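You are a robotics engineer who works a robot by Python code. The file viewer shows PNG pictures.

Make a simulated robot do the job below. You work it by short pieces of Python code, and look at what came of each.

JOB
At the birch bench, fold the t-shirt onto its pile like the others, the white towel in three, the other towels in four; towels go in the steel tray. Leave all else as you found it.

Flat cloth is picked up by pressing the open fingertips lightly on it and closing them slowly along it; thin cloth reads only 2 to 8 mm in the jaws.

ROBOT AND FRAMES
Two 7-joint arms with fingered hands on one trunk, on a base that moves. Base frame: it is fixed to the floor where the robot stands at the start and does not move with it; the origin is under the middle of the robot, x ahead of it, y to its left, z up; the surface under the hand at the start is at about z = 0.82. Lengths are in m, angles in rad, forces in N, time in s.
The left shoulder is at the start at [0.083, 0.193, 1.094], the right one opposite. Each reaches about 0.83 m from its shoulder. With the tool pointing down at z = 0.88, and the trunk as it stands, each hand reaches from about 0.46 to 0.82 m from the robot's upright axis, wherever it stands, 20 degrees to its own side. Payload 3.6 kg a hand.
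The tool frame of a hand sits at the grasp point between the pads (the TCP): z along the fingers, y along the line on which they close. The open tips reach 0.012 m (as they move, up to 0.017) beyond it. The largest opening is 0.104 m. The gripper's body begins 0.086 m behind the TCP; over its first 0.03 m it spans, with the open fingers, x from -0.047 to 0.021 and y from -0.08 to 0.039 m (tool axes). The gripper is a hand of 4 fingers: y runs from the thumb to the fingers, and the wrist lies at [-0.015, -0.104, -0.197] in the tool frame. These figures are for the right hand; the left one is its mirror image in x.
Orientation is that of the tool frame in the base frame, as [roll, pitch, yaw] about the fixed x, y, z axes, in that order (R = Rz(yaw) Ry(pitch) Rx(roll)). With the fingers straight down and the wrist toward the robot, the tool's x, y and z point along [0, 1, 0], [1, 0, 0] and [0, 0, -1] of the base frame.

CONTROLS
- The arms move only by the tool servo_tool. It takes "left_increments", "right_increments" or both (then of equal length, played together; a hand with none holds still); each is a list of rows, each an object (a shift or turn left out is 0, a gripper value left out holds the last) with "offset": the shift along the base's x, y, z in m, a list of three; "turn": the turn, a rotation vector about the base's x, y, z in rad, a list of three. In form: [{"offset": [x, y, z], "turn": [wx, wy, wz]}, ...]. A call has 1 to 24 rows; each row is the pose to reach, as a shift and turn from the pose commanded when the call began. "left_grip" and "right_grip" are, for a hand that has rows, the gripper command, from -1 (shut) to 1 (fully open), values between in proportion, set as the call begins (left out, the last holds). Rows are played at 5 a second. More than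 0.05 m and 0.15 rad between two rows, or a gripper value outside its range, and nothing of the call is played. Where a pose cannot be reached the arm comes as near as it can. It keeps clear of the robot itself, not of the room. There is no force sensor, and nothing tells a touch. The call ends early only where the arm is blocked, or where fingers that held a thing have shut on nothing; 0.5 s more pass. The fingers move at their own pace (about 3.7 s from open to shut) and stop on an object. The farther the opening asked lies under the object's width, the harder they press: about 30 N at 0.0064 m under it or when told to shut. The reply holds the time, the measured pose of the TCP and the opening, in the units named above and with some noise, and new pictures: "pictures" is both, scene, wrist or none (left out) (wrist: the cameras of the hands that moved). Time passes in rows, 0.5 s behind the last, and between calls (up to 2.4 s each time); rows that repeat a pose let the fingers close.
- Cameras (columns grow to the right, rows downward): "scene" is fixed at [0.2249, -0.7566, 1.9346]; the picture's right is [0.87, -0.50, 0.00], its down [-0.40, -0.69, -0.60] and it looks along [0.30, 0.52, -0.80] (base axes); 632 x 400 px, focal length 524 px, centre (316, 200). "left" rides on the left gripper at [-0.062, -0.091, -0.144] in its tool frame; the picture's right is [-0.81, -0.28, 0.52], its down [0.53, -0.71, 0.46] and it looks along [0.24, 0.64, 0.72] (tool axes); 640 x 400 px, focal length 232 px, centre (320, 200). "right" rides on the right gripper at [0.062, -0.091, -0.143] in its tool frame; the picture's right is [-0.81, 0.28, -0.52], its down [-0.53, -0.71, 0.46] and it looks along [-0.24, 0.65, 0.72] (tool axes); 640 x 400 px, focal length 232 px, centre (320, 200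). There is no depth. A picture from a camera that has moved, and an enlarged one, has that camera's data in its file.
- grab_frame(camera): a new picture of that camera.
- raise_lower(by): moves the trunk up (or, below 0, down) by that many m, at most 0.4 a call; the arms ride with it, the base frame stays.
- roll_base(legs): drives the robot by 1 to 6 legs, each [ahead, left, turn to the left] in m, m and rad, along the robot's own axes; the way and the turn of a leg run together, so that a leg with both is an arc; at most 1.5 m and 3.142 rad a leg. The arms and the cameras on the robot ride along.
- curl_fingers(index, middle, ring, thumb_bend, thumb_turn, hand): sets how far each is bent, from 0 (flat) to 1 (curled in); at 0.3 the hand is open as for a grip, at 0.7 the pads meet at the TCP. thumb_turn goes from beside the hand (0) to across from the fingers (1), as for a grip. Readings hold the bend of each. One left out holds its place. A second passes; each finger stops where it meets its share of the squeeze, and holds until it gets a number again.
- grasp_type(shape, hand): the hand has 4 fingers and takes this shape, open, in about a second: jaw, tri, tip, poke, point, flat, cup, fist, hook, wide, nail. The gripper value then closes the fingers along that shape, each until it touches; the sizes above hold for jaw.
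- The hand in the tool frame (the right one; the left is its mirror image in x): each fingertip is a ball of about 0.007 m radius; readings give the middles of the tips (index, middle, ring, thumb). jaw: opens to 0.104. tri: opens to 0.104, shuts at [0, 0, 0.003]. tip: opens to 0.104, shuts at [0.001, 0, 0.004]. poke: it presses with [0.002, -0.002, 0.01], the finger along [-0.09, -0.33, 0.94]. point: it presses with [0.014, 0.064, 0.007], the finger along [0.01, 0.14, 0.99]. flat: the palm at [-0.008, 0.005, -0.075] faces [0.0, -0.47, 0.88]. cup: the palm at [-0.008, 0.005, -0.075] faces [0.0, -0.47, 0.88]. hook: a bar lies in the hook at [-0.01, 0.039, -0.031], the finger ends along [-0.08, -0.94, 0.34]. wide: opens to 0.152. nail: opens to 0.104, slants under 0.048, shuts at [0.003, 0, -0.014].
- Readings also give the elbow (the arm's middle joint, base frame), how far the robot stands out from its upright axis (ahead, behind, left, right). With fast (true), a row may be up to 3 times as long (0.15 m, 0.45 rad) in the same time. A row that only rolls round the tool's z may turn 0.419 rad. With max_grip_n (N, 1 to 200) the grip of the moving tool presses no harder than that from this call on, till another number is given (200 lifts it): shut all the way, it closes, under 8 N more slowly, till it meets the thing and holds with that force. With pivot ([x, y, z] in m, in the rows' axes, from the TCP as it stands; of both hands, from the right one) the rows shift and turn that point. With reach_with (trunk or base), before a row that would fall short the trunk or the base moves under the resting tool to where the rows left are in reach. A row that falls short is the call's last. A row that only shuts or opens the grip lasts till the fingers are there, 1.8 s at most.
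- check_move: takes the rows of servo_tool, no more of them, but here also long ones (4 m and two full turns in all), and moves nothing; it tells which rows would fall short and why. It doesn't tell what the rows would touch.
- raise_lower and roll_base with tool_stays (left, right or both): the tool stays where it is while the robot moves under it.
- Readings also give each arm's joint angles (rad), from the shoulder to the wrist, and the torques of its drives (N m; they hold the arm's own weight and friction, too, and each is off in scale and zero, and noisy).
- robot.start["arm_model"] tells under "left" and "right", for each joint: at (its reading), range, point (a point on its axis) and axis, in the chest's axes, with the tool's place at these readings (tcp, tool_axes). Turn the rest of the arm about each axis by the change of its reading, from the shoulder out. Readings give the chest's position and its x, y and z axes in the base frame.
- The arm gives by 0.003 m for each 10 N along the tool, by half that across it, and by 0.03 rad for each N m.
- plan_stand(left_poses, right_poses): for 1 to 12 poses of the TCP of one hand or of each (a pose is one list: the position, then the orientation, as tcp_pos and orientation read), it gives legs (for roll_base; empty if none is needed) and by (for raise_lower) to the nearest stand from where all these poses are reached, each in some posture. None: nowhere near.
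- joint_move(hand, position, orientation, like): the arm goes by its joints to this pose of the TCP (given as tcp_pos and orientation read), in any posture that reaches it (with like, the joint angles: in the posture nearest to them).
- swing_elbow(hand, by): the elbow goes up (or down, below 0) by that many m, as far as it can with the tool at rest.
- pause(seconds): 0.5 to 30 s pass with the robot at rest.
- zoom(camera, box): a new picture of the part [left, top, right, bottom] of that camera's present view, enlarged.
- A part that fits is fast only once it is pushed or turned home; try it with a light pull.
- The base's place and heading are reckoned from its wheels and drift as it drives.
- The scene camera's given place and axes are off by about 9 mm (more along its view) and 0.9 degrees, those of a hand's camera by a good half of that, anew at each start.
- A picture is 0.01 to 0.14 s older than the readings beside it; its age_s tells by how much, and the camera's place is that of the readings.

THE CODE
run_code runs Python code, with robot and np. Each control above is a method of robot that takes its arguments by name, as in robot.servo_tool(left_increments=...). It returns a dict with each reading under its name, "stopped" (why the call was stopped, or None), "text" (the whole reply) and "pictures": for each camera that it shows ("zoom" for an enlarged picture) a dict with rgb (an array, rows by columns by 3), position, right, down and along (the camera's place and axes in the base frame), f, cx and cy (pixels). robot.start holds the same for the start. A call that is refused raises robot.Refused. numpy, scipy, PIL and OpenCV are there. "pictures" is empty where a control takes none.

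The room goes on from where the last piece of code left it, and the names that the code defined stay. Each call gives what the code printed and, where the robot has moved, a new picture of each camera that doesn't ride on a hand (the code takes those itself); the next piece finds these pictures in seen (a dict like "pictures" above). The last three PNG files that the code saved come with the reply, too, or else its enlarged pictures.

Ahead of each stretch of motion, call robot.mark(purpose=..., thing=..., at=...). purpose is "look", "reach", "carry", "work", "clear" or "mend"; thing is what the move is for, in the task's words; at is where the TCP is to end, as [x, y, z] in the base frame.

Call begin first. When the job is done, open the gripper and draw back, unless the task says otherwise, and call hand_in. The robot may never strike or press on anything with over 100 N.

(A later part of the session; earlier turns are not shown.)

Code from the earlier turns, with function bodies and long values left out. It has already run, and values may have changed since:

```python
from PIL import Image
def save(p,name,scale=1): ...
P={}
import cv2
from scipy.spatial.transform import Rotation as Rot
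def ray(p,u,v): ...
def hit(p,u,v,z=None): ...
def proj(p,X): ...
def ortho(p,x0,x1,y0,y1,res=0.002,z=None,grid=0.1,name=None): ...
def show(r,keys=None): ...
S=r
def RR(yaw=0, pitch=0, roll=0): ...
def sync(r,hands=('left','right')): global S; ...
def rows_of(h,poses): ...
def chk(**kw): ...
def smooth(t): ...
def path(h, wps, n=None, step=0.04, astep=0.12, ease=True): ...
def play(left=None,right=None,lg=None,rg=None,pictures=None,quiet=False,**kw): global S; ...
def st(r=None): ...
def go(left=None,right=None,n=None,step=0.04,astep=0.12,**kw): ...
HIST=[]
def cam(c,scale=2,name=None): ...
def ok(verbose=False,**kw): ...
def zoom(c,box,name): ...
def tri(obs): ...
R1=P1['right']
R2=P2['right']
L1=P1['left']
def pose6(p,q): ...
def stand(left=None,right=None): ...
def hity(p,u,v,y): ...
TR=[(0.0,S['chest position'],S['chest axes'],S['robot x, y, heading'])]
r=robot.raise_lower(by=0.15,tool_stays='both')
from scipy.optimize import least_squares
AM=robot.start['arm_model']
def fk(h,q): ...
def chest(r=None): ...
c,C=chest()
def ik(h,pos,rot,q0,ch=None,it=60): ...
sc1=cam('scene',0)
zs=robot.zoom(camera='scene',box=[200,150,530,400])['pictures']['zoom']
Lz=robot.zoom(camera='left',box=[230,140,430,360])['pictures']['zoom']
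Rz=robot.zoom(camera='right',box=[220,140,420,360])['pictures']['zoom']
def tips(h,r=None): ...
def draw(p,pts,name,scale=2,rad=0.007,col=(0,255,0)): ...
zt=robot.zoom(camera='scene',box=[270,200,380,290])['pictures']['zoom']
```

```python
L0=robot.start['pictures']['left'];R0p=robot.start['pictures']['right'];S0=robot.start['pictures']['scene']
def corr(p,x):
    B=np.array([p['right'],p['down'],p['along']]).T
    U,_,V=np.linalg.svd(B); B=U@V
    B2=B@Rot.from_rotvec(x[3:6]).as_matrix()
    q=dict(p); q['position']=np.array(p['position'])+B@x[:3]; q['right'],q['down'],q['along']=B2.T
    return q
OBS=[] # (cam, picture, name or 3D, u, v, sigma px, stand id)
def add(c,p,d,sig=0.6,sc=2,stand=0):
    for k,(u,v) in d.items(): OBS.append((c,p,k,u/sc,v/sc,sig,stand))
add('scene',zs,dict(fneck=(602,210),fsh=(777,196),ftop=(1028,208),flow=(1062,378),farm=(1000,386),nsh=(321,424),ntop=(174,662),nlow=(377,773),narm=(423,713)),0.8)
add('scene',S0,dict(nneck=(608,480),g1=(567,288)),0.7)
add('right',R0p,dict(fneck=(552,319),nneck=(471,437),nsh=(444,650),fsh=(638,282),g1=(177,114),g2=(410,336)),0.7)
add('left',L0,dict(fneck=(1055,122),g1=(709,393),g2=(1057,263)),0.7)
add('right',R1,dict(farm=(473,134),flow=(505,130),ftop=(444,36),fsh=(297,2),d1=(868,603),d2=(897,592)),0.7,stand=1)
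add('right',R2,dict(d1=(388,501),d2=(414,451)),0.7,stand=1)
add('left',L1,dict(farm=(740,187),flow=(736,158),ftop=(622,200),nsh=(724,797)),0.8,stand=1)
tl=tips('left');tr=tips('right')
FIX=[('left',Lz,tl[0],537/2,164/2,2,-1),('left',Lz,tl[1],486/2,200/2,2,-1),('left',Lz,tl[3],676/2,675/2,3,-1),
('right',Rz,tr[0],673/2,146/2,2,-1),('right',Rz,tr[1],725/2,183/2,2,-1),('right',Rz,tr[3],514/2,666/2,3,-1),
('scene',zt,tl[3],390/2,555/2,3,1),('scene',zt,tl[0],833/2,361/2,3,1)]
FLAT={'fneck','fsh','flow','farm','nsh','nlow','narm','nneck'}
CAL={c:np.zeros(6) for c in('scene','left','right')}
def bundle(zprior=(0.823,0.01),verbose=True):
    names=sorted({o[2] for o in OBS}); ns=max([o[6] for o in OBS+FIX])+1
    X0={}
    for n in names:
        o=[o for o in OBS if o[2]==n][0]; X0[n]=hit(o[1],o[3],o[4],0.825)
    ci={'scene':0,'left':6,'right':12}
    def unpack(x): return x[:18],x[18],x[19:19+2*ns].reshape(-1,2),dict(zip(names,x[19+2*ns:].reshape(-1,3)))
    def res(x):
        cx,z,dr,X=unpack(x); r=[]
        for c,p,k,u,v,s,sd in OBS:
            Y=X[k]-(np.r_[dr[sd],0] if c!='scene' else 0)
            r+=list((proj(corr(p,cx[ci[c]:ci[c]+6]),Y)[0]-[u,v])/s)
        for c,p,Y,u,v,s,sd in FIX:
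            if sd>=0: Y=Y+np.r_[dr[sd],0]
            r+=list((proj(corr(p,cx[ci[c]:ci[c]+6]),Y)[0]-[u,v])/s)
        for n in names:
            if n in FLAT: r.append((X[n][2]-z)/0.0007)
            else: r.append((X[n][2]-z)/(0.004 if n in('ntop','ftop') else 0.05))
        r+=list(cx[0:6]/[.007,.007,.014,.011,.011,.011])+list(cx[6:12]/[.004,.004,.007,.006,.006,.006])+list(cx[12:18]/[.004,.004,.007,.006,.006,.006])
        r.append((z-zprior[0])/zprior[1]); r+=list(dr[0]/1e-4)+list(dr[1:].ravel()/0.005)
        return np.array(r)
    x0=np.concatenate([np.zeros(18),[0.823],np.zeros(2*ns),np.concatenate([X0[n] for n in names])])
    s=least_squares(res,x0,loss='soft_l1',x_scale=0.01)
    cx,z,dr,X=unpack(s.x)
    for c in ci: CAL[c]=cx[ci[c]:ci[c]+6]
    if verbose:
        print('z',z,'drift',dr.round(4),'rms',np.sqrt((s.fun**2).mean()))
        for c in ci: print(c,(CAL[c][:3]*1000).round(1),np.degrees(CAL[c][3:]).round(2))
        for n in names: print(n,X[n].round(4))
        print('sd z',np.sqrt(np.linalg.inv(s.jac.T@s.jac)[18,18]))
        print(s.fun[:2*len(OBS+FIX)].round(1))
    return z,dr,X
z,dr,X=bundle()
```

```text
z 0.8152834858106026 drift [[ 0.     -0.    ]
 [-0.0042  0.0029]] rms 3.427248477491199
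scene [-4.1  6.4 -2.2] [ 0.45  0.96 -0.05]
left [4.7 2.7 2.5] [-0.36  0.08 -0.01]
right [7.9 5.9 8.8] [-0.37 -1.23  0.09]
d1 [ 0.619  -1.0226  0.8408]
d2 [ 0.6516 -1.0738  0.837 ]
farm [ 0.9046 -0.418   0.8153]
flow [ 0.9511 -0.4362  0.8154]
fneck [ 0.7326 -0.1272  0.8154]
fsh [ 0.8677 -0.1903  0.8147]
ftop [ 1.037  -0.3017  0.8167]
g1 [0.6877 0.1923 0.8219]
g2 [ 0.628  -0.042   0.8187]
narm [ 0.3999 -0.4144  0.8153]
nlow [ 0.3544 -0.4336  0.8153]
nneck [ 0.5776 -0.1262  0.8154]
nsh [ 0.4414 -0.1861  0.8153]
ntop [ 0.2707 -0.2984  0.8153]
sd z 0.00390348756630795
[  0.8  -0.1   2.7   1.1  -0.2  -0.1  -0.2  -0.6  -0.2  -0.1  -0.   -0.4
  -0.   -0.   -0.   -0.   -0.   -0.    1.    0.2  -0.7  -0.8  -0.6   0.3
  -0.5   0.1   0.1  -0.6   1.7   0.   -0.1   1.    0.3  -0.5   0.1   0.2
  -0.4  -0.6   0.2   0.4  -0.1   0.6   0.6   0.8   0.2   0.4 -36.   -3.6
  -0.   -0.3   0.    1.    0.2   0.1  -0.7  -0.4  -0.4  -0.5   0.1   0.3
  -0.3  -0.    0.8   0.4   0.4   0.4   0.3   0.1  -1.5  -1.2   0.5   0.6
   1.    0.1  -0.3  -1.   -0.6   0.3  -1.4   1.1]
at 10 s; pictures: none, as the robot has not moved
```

```python
OBS=[o for o in OBS if not(o[1] is R1 and o[2]=='fsh')]
z,dr,X=bundle(zprior=(0.821,0.004),verbose=False); print(z,dr,{k:v.round(3) for k,v in X.items()})
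ZT=0.817
def cam(c,scale=2,name=None):
    raw=robot.grab_frame(camera=c)['pictures'][c]; p=corr(raw,CAL[c]); p['raw']=raw; P[c]=p; HIST.append((c,S['time_s'],p))
    if scale: save(p,name or c+'.png',scale)
    return p
def zoom(c,box,name=None):
    raw=robot.zoom(camera=c,box=[int(round(b)) for b in box])['pictures']['zoom']; p=corr(raw,CAL[c]); p['raw']=raw
    if name: save(p,name,2)
    return p
def G(w): return float(np.clip(2*w/0.104-1,-1,1))
TIPD=[]
def logtips():
    for h in('left','right'):
        TIPD.append((h,S[h+'_shape'],S[h+'_gripper_width'],S[h+'_fingertips'])); print(TIPD[-1])
wl=[([0.26,-0.30,0.97],RR(0,18))]; wr=[([0.40,-0.82,0.96],RR(0,0))]
if ok(True,left=wl,right=wr):
    robot.mark(purpose='reach',thing='t-shirt',at=[0.31,-0.30,0.835])
    go(left=wl,right=wr,lg=G(0.06),rg=G(0.045))
    logtips()
    pl=cam('left');pr=cam('right')
```

```text
0.8179221692733797 [[ 2.04795170e-06 -7.74360316e-07]
 [-3.89208691e-03  2.88354468e-03]] {'d1': array([ 0.616, -1.021,  0.846]), 'd2': array([ 0.648, -1.072,  0.843]), 'farm': array([ 0.901, -0.421,  0.818]), 'flow': array([ 0.947, -0.439,  0.818]), 'fneck': array([ 0.73 , -0.13 ,  0.818]), 'fsh': array([ 0.863, -0.19 ,  0.818]), 'ftop': array([ 1.034, -0.305,  0.818]), 'g1': array([0.689, 0.191, 0.82 ]), 'g2': array([ 0.626, -0.044,  0.82 ]), 'narm': array([ 0.398, -0.415,  0.818]), 'nlow': array([ 0.353, -0.434,  0.818]), 'nneck': array([ 0.576, -0.128,  0.818]), 'nsh': array([ 0.441, -0.187,  0.818]), 'ntop': array([ 0.27 , -0.298,  0.818])}
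left hand would fall short: row 1 (row 1: joint 4 at its end (1 is at the shoulder); short by 0.149 m and 0.157 rad; the last pose is in reach with the trunk moved by -0.4 m; with reach_with the robot looks for a place from which the rows are in reach)
at 10 s; pictures: scene
```

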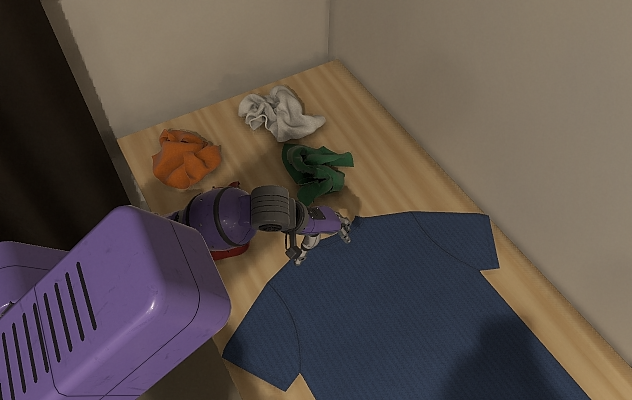

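```python
for w in [[([0.38,-0.30,0.92],RR(0,0)),([0.31,-0.30,0.87],RR(0,0))],[([0.38,-0.30,0.92],RR(0,0)),([0.31,-0.30,0.89],RR(0,0)),([0.31,-0.30,0.835],RR(0,0))],[([0.38,-0.30,0.90],RR(0,0)),([0.29,-0.30,0.87],RR(0,15))]]:
    print('L',ok(True,left=w))
for w in [[([0.25,-0.90,0.97],RR(0,15)),([0.41,-0.81,0.86],RR(0,0))],[([0.27,-0.88,0.95],RR(-10,15)),([0.41,-0.81,0.86],RR(0,0))],[([0.41,-0.81,0.86],RR(0,0))]]:
    print('R',ok(True,right=w))
```

```text
left hand would fall short: row 2 (row 2: joint 4 at its end (1 is at the shoulder); short by 0.011 m and 0.0 rad; the last pose is in reach with the trunk moved by 0.05 m; with reach_with the robot looks for a place from which the rows are in reach)
L False
left hand would fall short: row 2 (row 2: joint 4 at its end (1 is at the shoulder); short by 0.039 m and 0.0 rad; another posture of the arm reaches the last pose; with reach_with the robot looks for a place from which the rows are in reach)
L False
left hand would fall short: row 2 (row 2: joint 4 at its end (1 is at the shoulder); short by 0.052 m and 0.157 rad; the last pose is in reach with the trunk moved by 0.05 m; with reach_with the robot looks for a place from which the rows are in reach)
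L False
R True
R True
R True
at 10 s; pictures: scene
```

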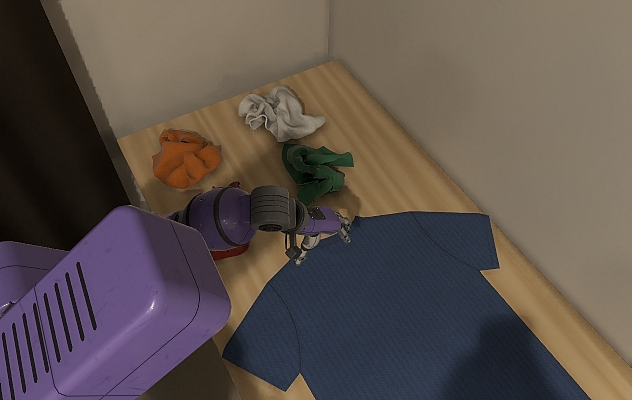

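```python
def sh(w,d): return [(np.array(p)+d,q) for p,q in w]
for dy in (0.08,0.10,0.12):
    d=np.array([0,dy,0])
    wl=[([0.38,-0.30,0.92],RR(0,0)),([0.315,-0.30,0.87],RR(0,0)),([0.315,-0.30,0.83],RR(0,0)),([0.36,-0.30,0.89],RR(0,0)),([0.5,-0.30,0.99],RR(0,0)),([0.68,-0.30,0.85],RR(0,0)),([0.72,-0.30,0.84],RR(0,5))]
    wr=[([0.25,-0.93,0.97],RR(0,15)),([0.38,-0.85,0.9],RR(0,0)),([0.42,-0.81,0.86],RR(0,0)),([0.42,-0.81,0.83],RR(0,0)),([0.45,-0.81,0.87],RR(0,0)),([0.5,-0.81,0.90],RR(0,0)),([0.6,-0.81,0.84],RR(0,0))]
    print(dy,ok(True,left=sh(wl,d)),ok(True,right=sh(wr,d)))
```

```text
right hand would fall short: row 1, 2 (row 1: joint 4 at its end (1 is at the shoulder); short by 0.129 m and 0.436 rad; another posture of the arm reaches the last pose; with reach_with the robot looks for a place from which the rows are in reach)
0.08 True False
right hand would fall short: row 1, 2 (row 1: joint 4 at its end (1 is at the shoulder); short by 0.151 m and 0.524 rad; another posture of the arm reaches the last pose; with reach_with the robot looks for a place from which the rows are in reach)
0.1 True False
right hand would fall short: row 1, 2 (row 1: joint 4 at its end (1 is at the shoulder); short by 0.165 m and 0.559 rad; another posture of the arm reaches the last pose; with reach_with the robot looks for a place from which the rows are in reach)
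0.12 True False
at 10 s; pictures: scene
```

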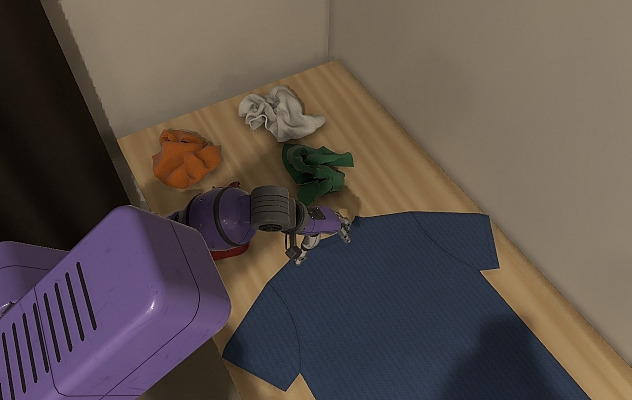

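```python
robot.mark(purpose='reach',thing='t-shirt',at=[0.315,-0.30,0.835])
r=robot.roll_base(legs=[[0.0,-0.08,0.003]]); sync(r); st(r)
wl=[([0.38,-0.30,0.92],RR(0,0))]; wr=[([0.25,-0.98,0.97],RR(0,15))]
if ok(True,left=wl,right=wr):
    go(left=wl,right=wr,lg=G(0.055),rg=G(0.04))
    logtips()
    pl=cam('left');pr=cam('right')
```

```text
left [0.5437, -0.3488, 0.9939] err mm [0. 0. 0.] ang 0.000 w 0.1037 elbow [0.224, -0.188, 1.062]
right [0.5009, -1.0494, 1.1697] err mm [0. 0. 0.] ang 0.000 w 0.1037 elbow [0.171, -1.034, 1.305]
t 11.9 base [0.0034, -0.5587, -0.003] chest [0.0289, -0.5593, 1.2572]
left [0.3798, -0.2999, 0.9205] err mm [-0.2  0.1  0.5] ang 0.003 w 0.0545 elbow [0.053, -0.102, 1.082]
right [0.2496, -0.9796, 0.9706] err mm [-0.4  0.4  0.6] ang 0.004 w 0.039 elbow [-0.151, -0.992, 1.282]
t 14.3 base [0.0034, -0.5589, -0.003] chest [0.0286, -0.5589, 1.2577]
('left', 'jaw', 0.0545, [[-0.0057, 0.0342, 0.0042], [0.0109, 0.0346, 0.0039], [0.0272, 0.0347, -0.0005], [0.0002, -0.035, 0.003]])
('right', 'jaw', 0.039, [[0.006, 0.0272, 0.0039], [-0.0109, 0.0269, 0.0033], [-0.0263, 0.0277, 0.0001], [-0.0002, -0.0282, 0.0029]])
at 14 s; pictures: scene, left.png, right.png
```

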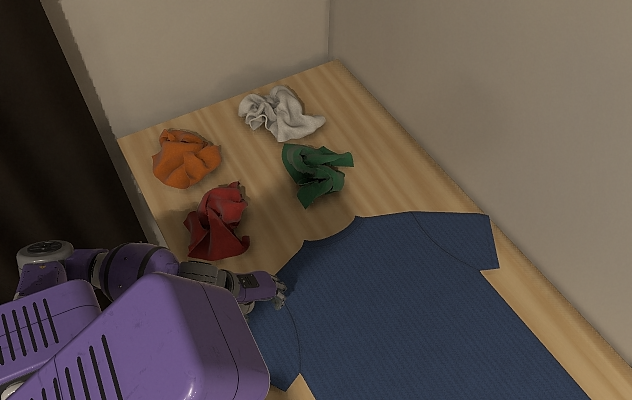

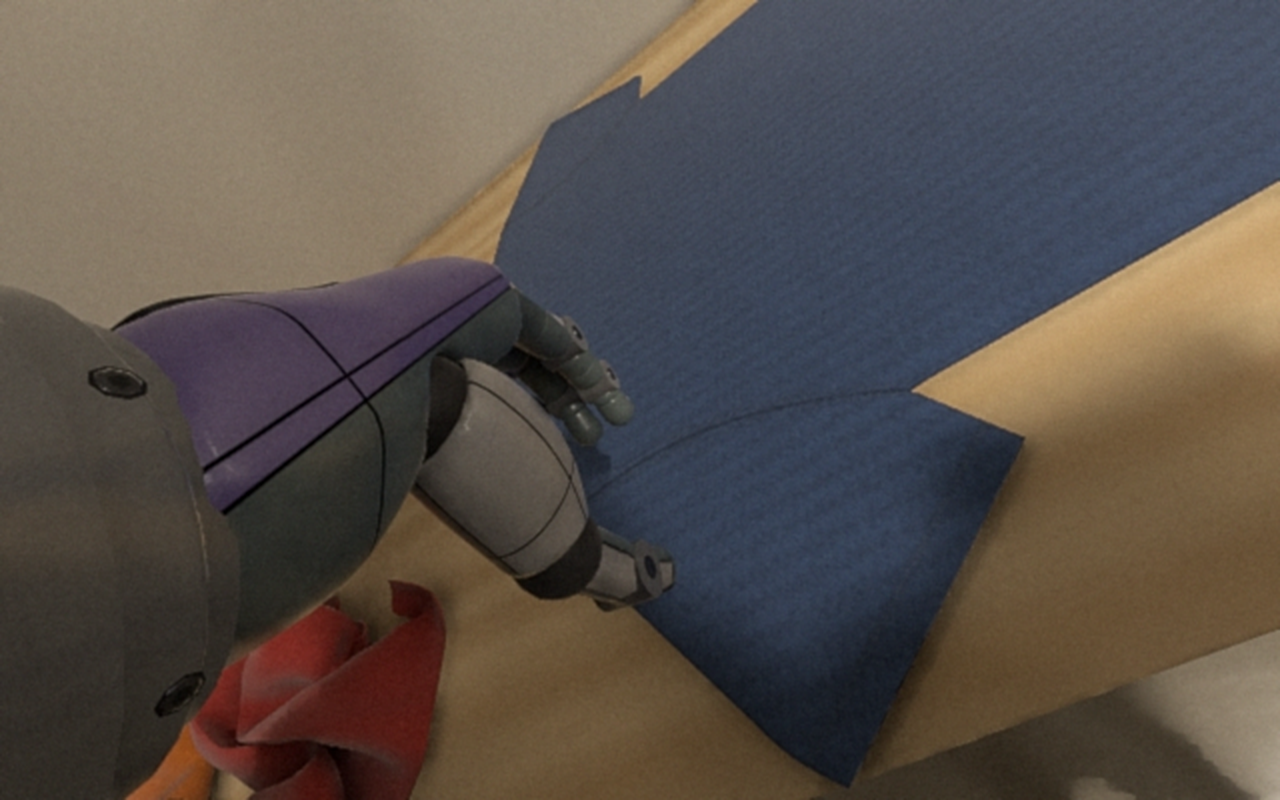

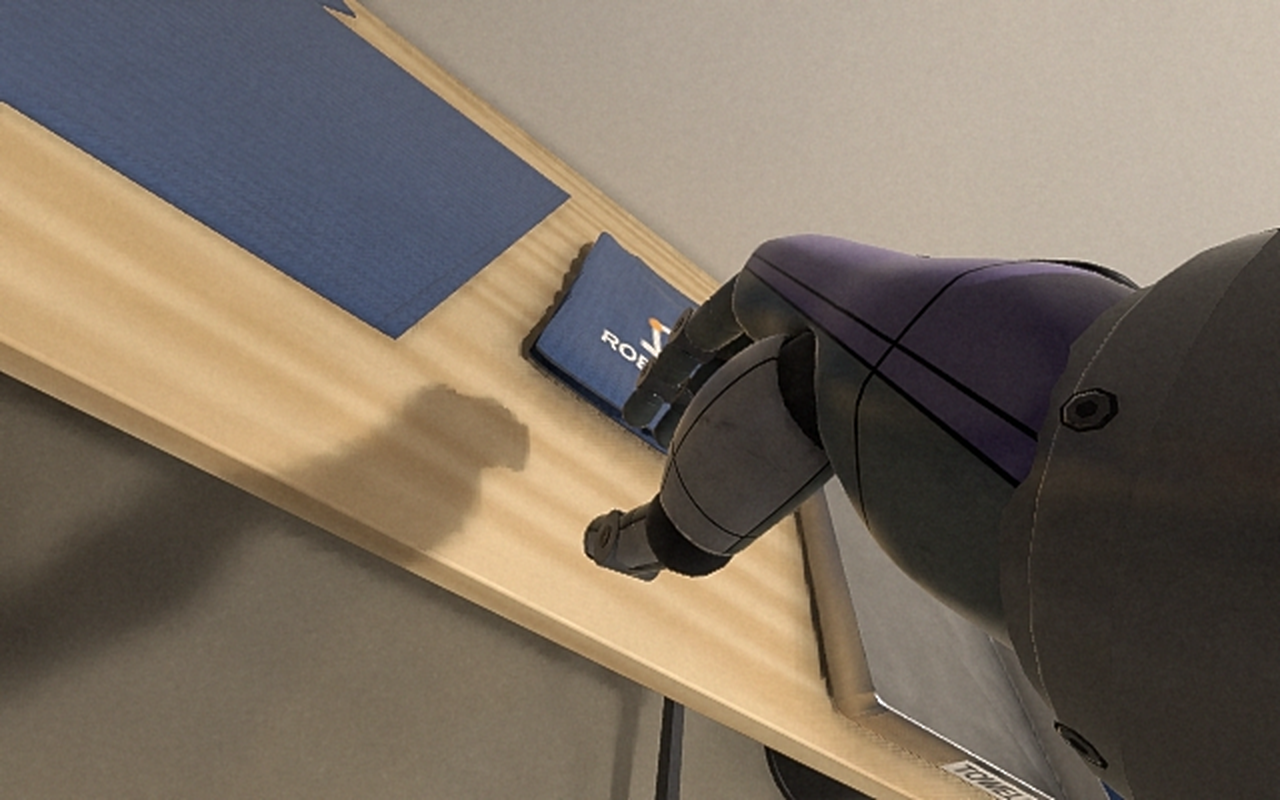

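```python
add('left',pl['raw'],dict(narm=(913,390),nlow=(1025,438),ntop=(848,788),farm=(641,99),flow=(639,76),ftop=(553,123)),0.7,stand=2)
add('right',pr['raw'],dict(nhem=(396,339),fhem=(571,196),farm=(324,6),flow=(355,15)),0.7,stand=2)
FLAT|={'nhem','fhem'}
z,dr,X=bundle(zprior=(0.820,0.004))
pl=corr(pl['raw'],CAL['left']);pr=corr(pr['raw'],CAL['right'])
ortho(pr,-0.1,1.0,-2.0,0.4,0.002,z=0.0,name='o1.png')
ortho(pr,0.2,1.1,-1.7,-0.3,0.0012,z=z,name='o2.png')
zoom('right',[400,300,560,400],'z1.png');
```

```text
z 0.8206650530959902 drift [[ 0.     -0.    ]
 [-0.004   0.0041]
 [-0.0033  0.0066]] rms 0.7394948927635203
scene [-0.2  1.3 -3.3] [0.2  0.76 0.18]
left [ 2.9  4.3 -0.3] [0.03 0.63 0.01]
right [5.8 5.  6.4] [-0.59 -0.59 -0.18]
d1 [ 0.6137 -1.0183  0.8511]
d2 [ 0.6447 -1.0678  0.8489]
farm [ 0.8989 -0.4213  0.8203]
fhem [ 0.8868 -0.833   0.8207]
flow [ 0.9445 -0.4389  0.8209]
fneck [ 0.7282 -0.1304  0.8206]
fsh [ 0.8602 -0.1911  0.8206]
ftop [ 1.0301 -0.3074  0.8207]
g1 [0.6879 0.1898 0.8204]
g2 [ 0.6249 -0.0451  0.8218]
narm [ 0.3978 -0.4161  0.8208]
nhem [ 0.4016 -0.8301  0.8207]
nlow [ 0.3526 -0.4358  0.8209]
nneck [ 0.5746 -0.1286  0.8207]
nsh [ 0.44   -0.1874  0.8205]
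ntop [ 0.2682 -0.2998  0.8214]
sd z 0.0025852727468369174
[ 0.2 -0.3 -0.2 -0.3  0.4  1.2 -0.5 -0.6 -0.   0.2  0.3 -1.3 -0.6  0.2
  0.8  0.5  0.4  0.1  0.8 -0.1  0.3 -0.1 -0.4  0.5 -0.3  0.3  0.4 -0.6
  0.5  0.1 -0.4  0.4  0.  -0.  -0.1 -0.3 -0.1 -0.4  0.   0.  -0.4 -0.6
 -0.  -0.6  0.1 -0.7 -0.  -0.   0.   1.5  0.   0.  -0.9 -0.5 -0.3 -0.6
 -0.1  0.4  0.3  0.   0.7  1.2 -0.   0.3 -0.2  0.5 -0.1 -0.2  0.2 -1.7
  2.3 -0.1 -1.6  0.8  0.   0.  -0.   0.  -0.8  0.2  0.6  2.1  0.4  0.4
  0.4  0.1 -1.2 -3.2  0.3  0.9  0.5  0.4  0.4 -2.1 -0.7 -0.2 -1.6  0.4]
at 14 s; pictures: o1.png, o2.png, z1.png
```

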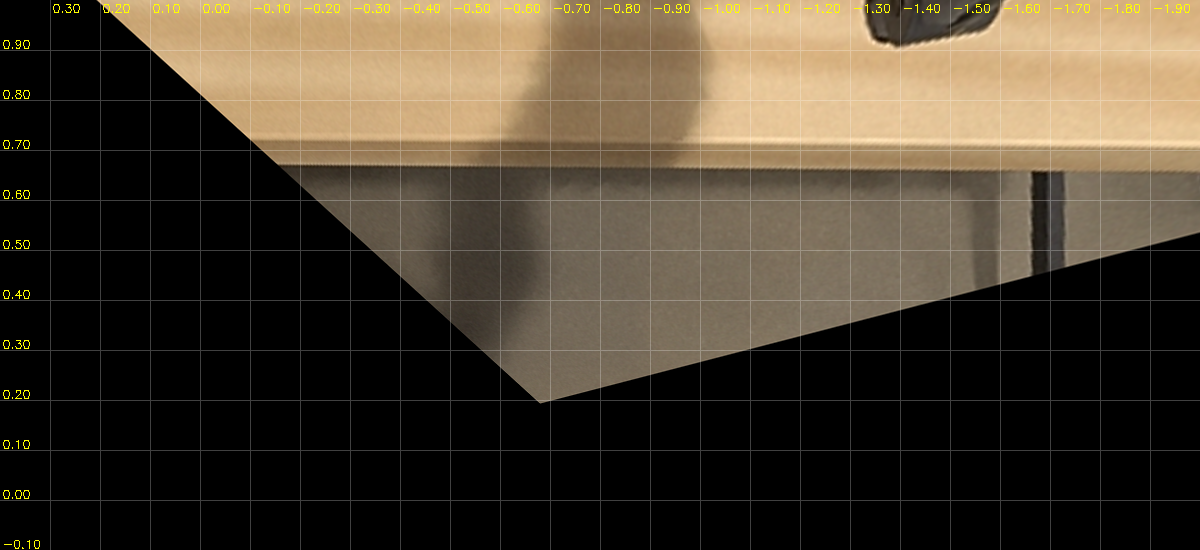

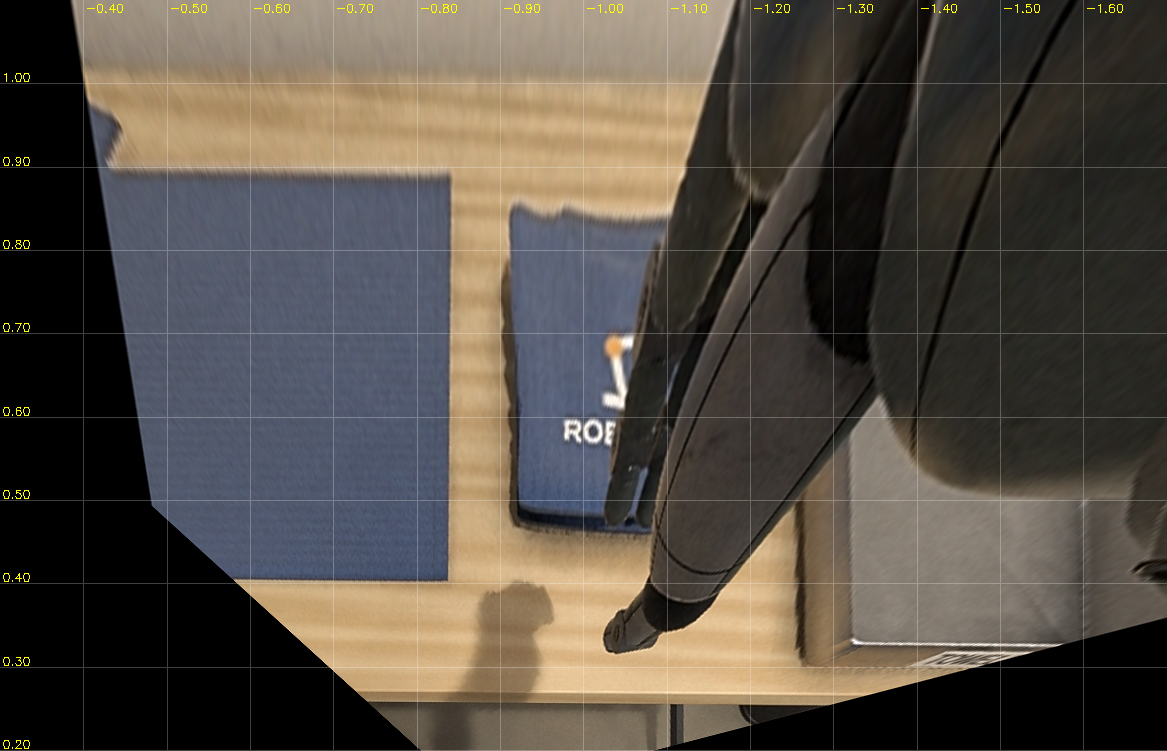

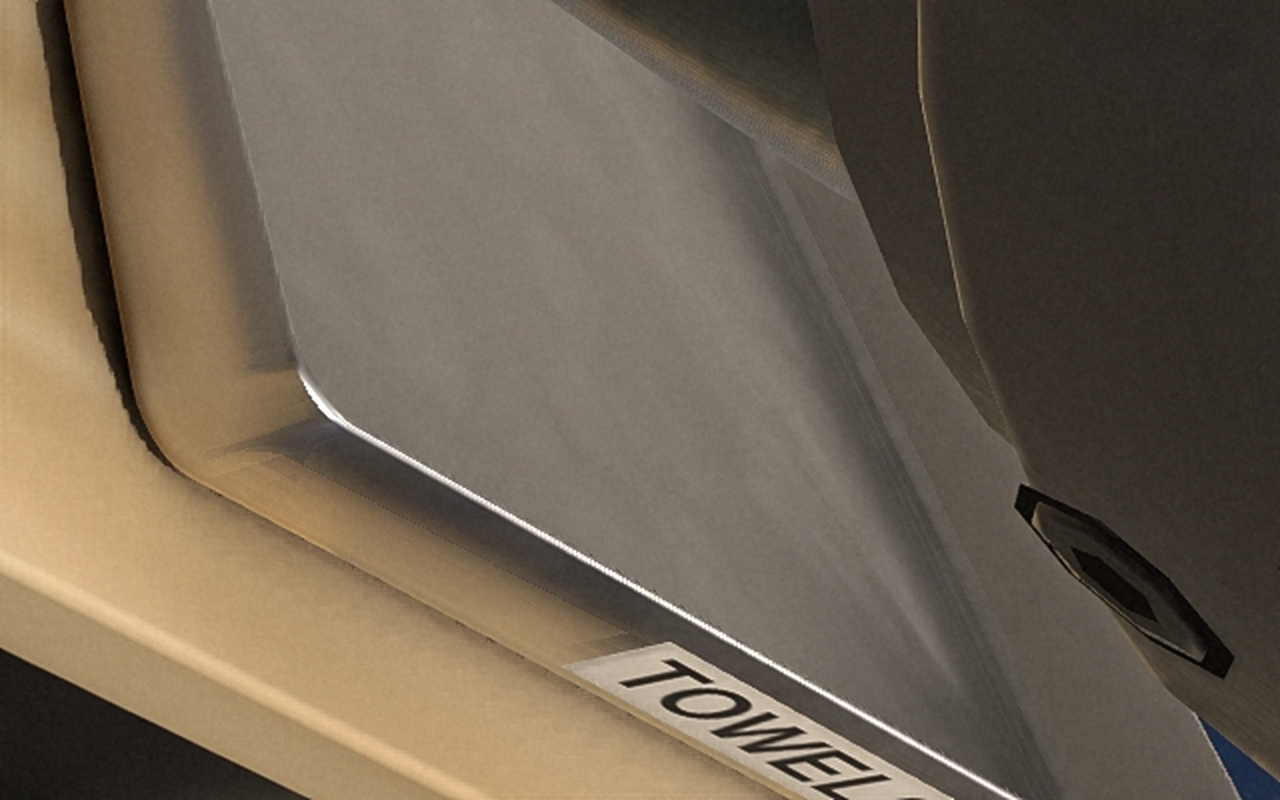

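```python
ZT=0.8205
robot.mark(purpose='reach',thing='t-shirt',at=[0.318,-0.311,0.83])
wl=[([0.33,-0.309,0.87],RR(0,0)),([0.319,-0.311,0.845],RR(0,0))]; wr=[([0.40,-0.85,0.89],RR(0,0)),([0.43,-0.817,0.845],RR(0,0))]
if ok(True,left=wl,right=wr):
    go(left=wl,right=wr)
    print(S['left_joint torques'],S['right_joint torques'])
    go(left=[([0.319,-0.311,0.829],None)],right=[([0.43,-0.817,0.829],None)],step=0.005)
    print(S['left_joint torques'],S['right_joint torques'])
    logtips()
    zl=zoom('left',[200,130,520,330],'z1.png');zr=zoom('right',[120,130,440,330],'z2.png')
```

```text
left [0.3186, -0.3106, 0.8446] err mm [-0.4  0.4 -0.4] ang 0.000 w 0.0545 elbow [-0.011, -0.116, 1.071]
right [0.4299, -0.8161, 0.8458] err mm [-0.1  0.9  0.8] ang 0.006 w 0.039 elbow [0.189, -1.028, 1.205]
t 16.2 base [0.0033, -0.5589, -0.003] chest [0.0287, -0.5589, 1.2568]
[2.56, 3.99, 4.81, 4.58, -0.46, 0.28, 0.01] [9.3, 2.09, 5.55, 2.27, -0.61, -0.18, 0.05]
left [0.3195, -0.3107, 0.8329] err mm [0.5 0.3 3.9] ang 0.006 w 0.0545 elbow [-0.014, -0.121, 1.065]
right [0.431, -0.8158, 0.833] err mm [1.  1.2 4. ] ang 0.009 w 0.04 elbow [0.185, -1.026, 1.189]
t 17.5 base [0.0034, -0.5589, -0.003] chest [0.0277, -0.5586, 1.2577]
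[0.33, 3.77, 2.53, 2.41, 0.15, -0.12, -0.02] [6.7, 3.14, 3.0, 1.36, 0.16, -0.08, -0.11]
('left', 'jaw', 0.0545, [[-0.0057, 0.0342, 0.0042], [0.0113, 0.0335, 0.0033], [0.0272, 0.0347, -0.0005], [-0.0001, -0.0358, 0.0033]])
('right', 'jaw', 0.04, [[0.006, 0.0272, 0.0039], [-0.0111, 0.0267, 0.0027], [-0.0263, 0.0277, 0.0001], [-0.0002, -0.0282, 0.0029]])
at 17 s; pictures: scene, z1.png, z2.png
```

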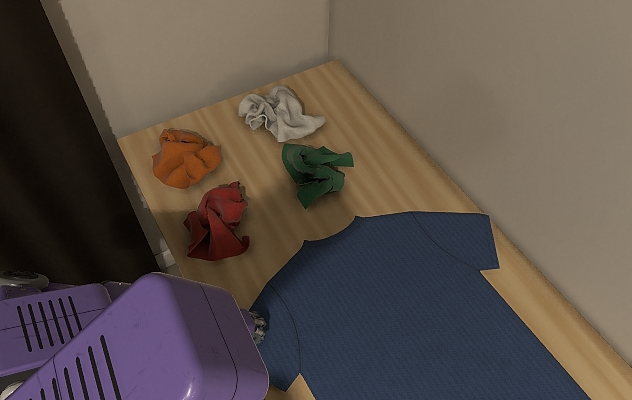

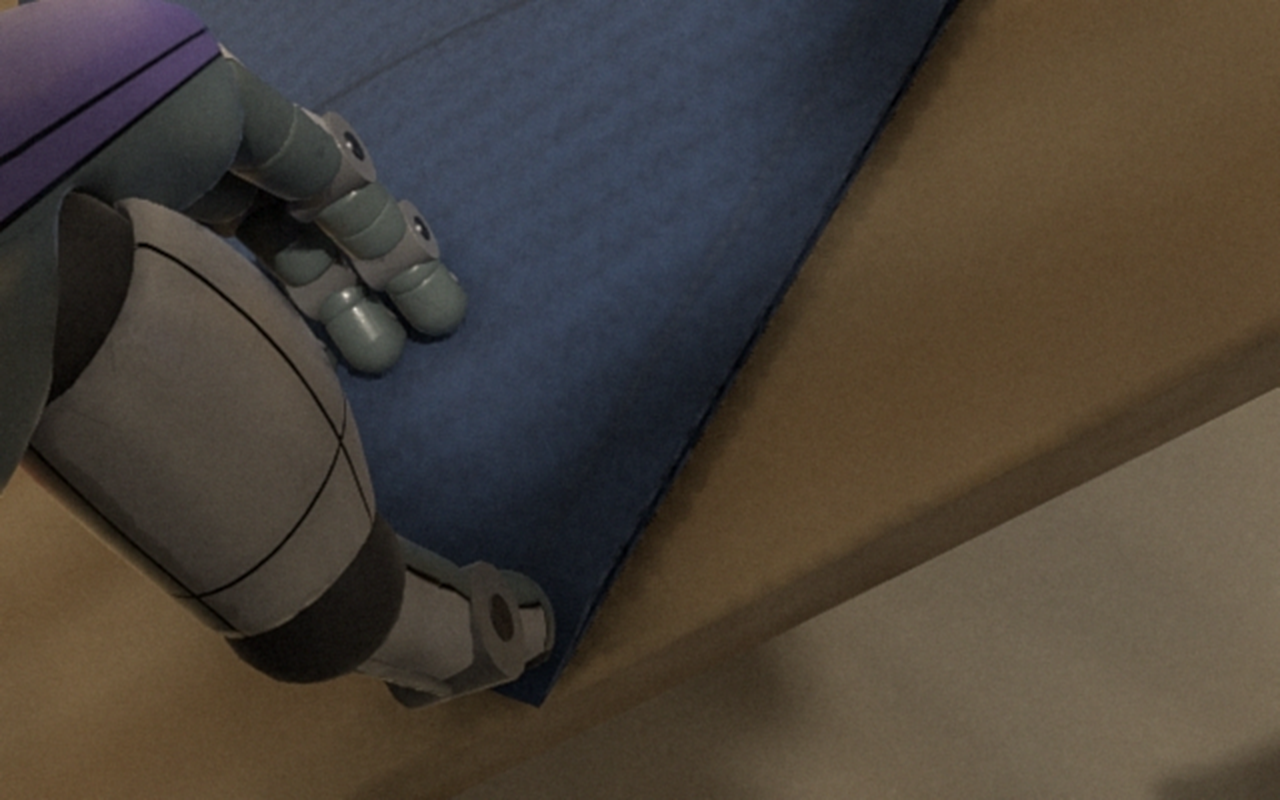

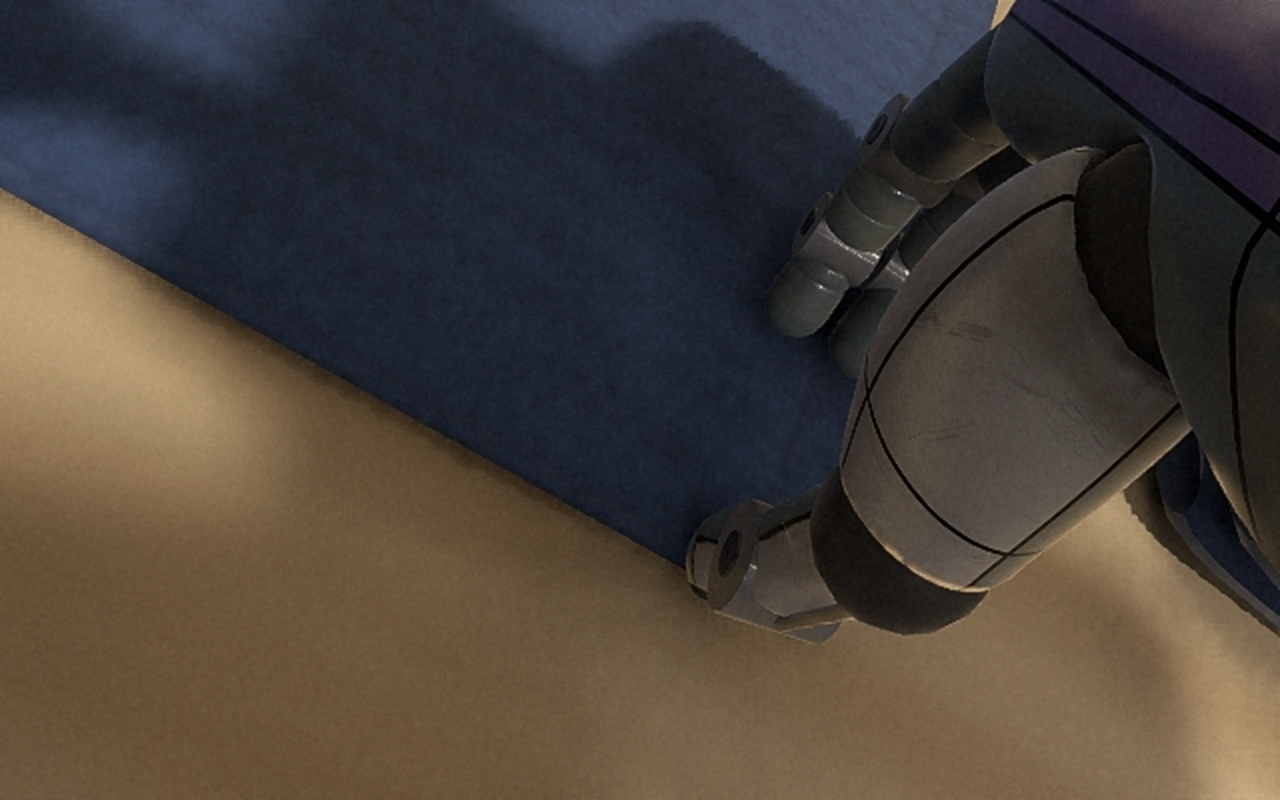

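```python
robot.mark(purpose='work',thing='t-shirt',at=[0.319,-0.311,0.831])
play(left=[(np.array([0.319,-0.311,0.830]),RR())]*9,right=[(np.array([0.43,-0.817,0.830]),RR())]*9,lg=-1,rg=-1)
logtips()
zl=zoom('left',[200,130,520,330],'z1.png');zr=zoom('right',[120,130,440,330],'z2.png')
```

```text
left [0.3199, -0.3113, 0.8341] err mm [ 0.9 -0.3  4.1] ang 0.004 w 0.0 elbow [-0.013, -0.121, 1.065]
right [0.4307, -0.8157, 0.8337] err mm [0.7 1.3 3.7] ang 0.009 w 0.0 elbow [0.184, -1.027, 1.19]
t 19.8 base [0.0033, -0.5589, -0.003] chest [0.0278, -0.5587, 1.2574]
('left', 'jaw', 0.0, [[-0.0061, 0.0042, 0.0033], [0.0116, 0.0033, 0.0052], [0.0271, 0.001, 0.0014], [0.0001, -0.0138, 0.0041]])
('right', 'jaw', 0.0, [[0.0063, 0.0051, 0.0045], [-0.0127, 0.0027, 0.0031], [-0.028, -0.0011, 0.0003], [-0.0002, -0.0078, 0.0041]])
at 21 s; pictures: scene, z1.png, z2.png
```

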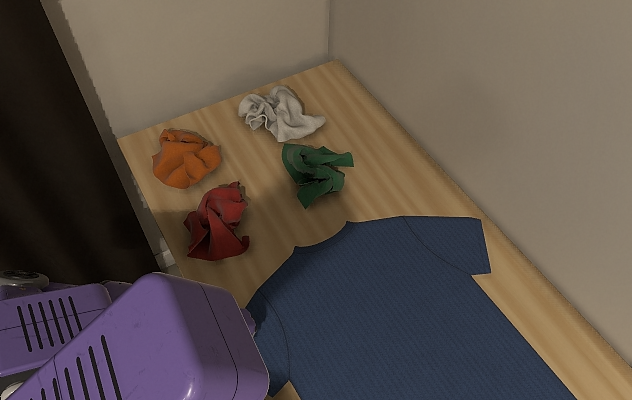

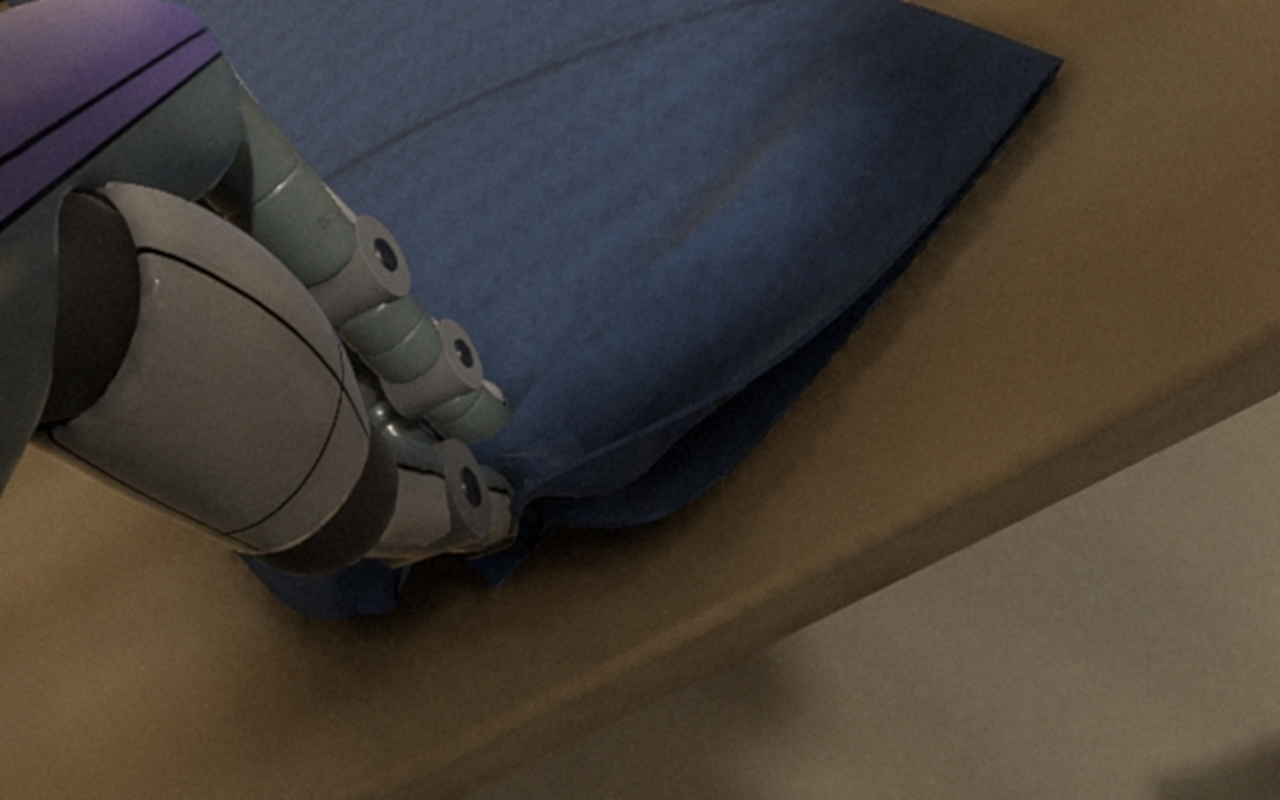

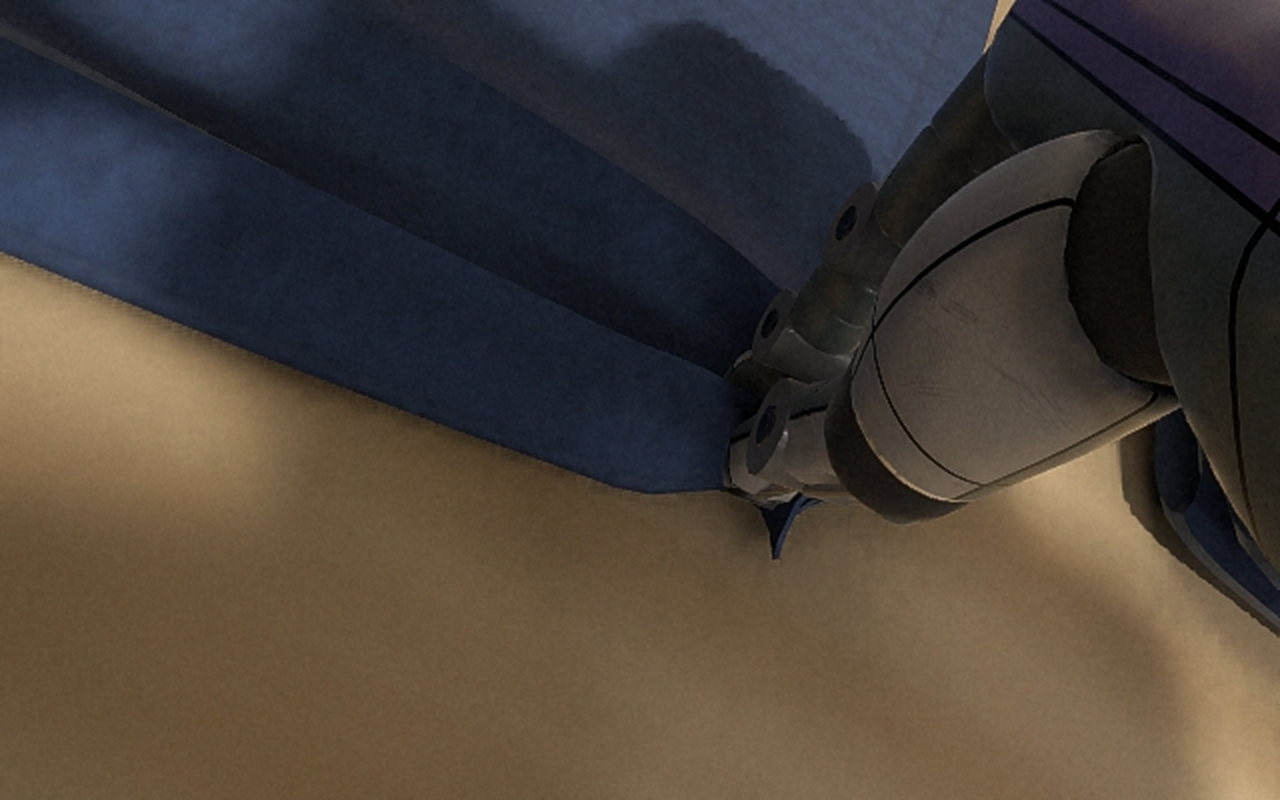

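```python
ps=zoom('scene',[200,150,530,400]); ortho(ps,0.2,1.1,-0.8,0.0,0.001,grid=0.05,name='o1.png')
go(left=[([0.345,-0.311,0.875],None)],right=[([0.44,-0.817,0.855],None)],step=0.015)
logtips()
pl=cam('left');pr=cam('right')
```

```text
left [0.345, -0.3107, 0.8753] err mm [0.  0.3 0.3] ang 0.000 w 0.0 elbow [0.018, -0.11, 1.072]
right [0.44, -0.8167, 0.8553] err mm [0.  0.3 0.3] ang 0.007 w 0.0 elbow [0.183, -1.029, 1.199]
t 21.8 base [0.0034, -0.5589, -0.003] chest [0.0289, -0.5588, 1.2571]
('left', 'jaw', 0.0, [[-0.0061, 0.0018, 0.0041], [0.0116, 0.0014, 0.0036], [0.0267, -0.0002, 0.0015], [0.0009, -0.011, 0.0035]])
('right', 'jaw', 0.0, [[0.0066, 0.0042, 0.0047], [-0.0127, 0.0013, 0.0032], [-0.028, -0.0011, 0.0003], [-0.0002, -0.0078, 0.0041]])
at 22 s; pictures: scene, o1.png, left.png, right.png
```

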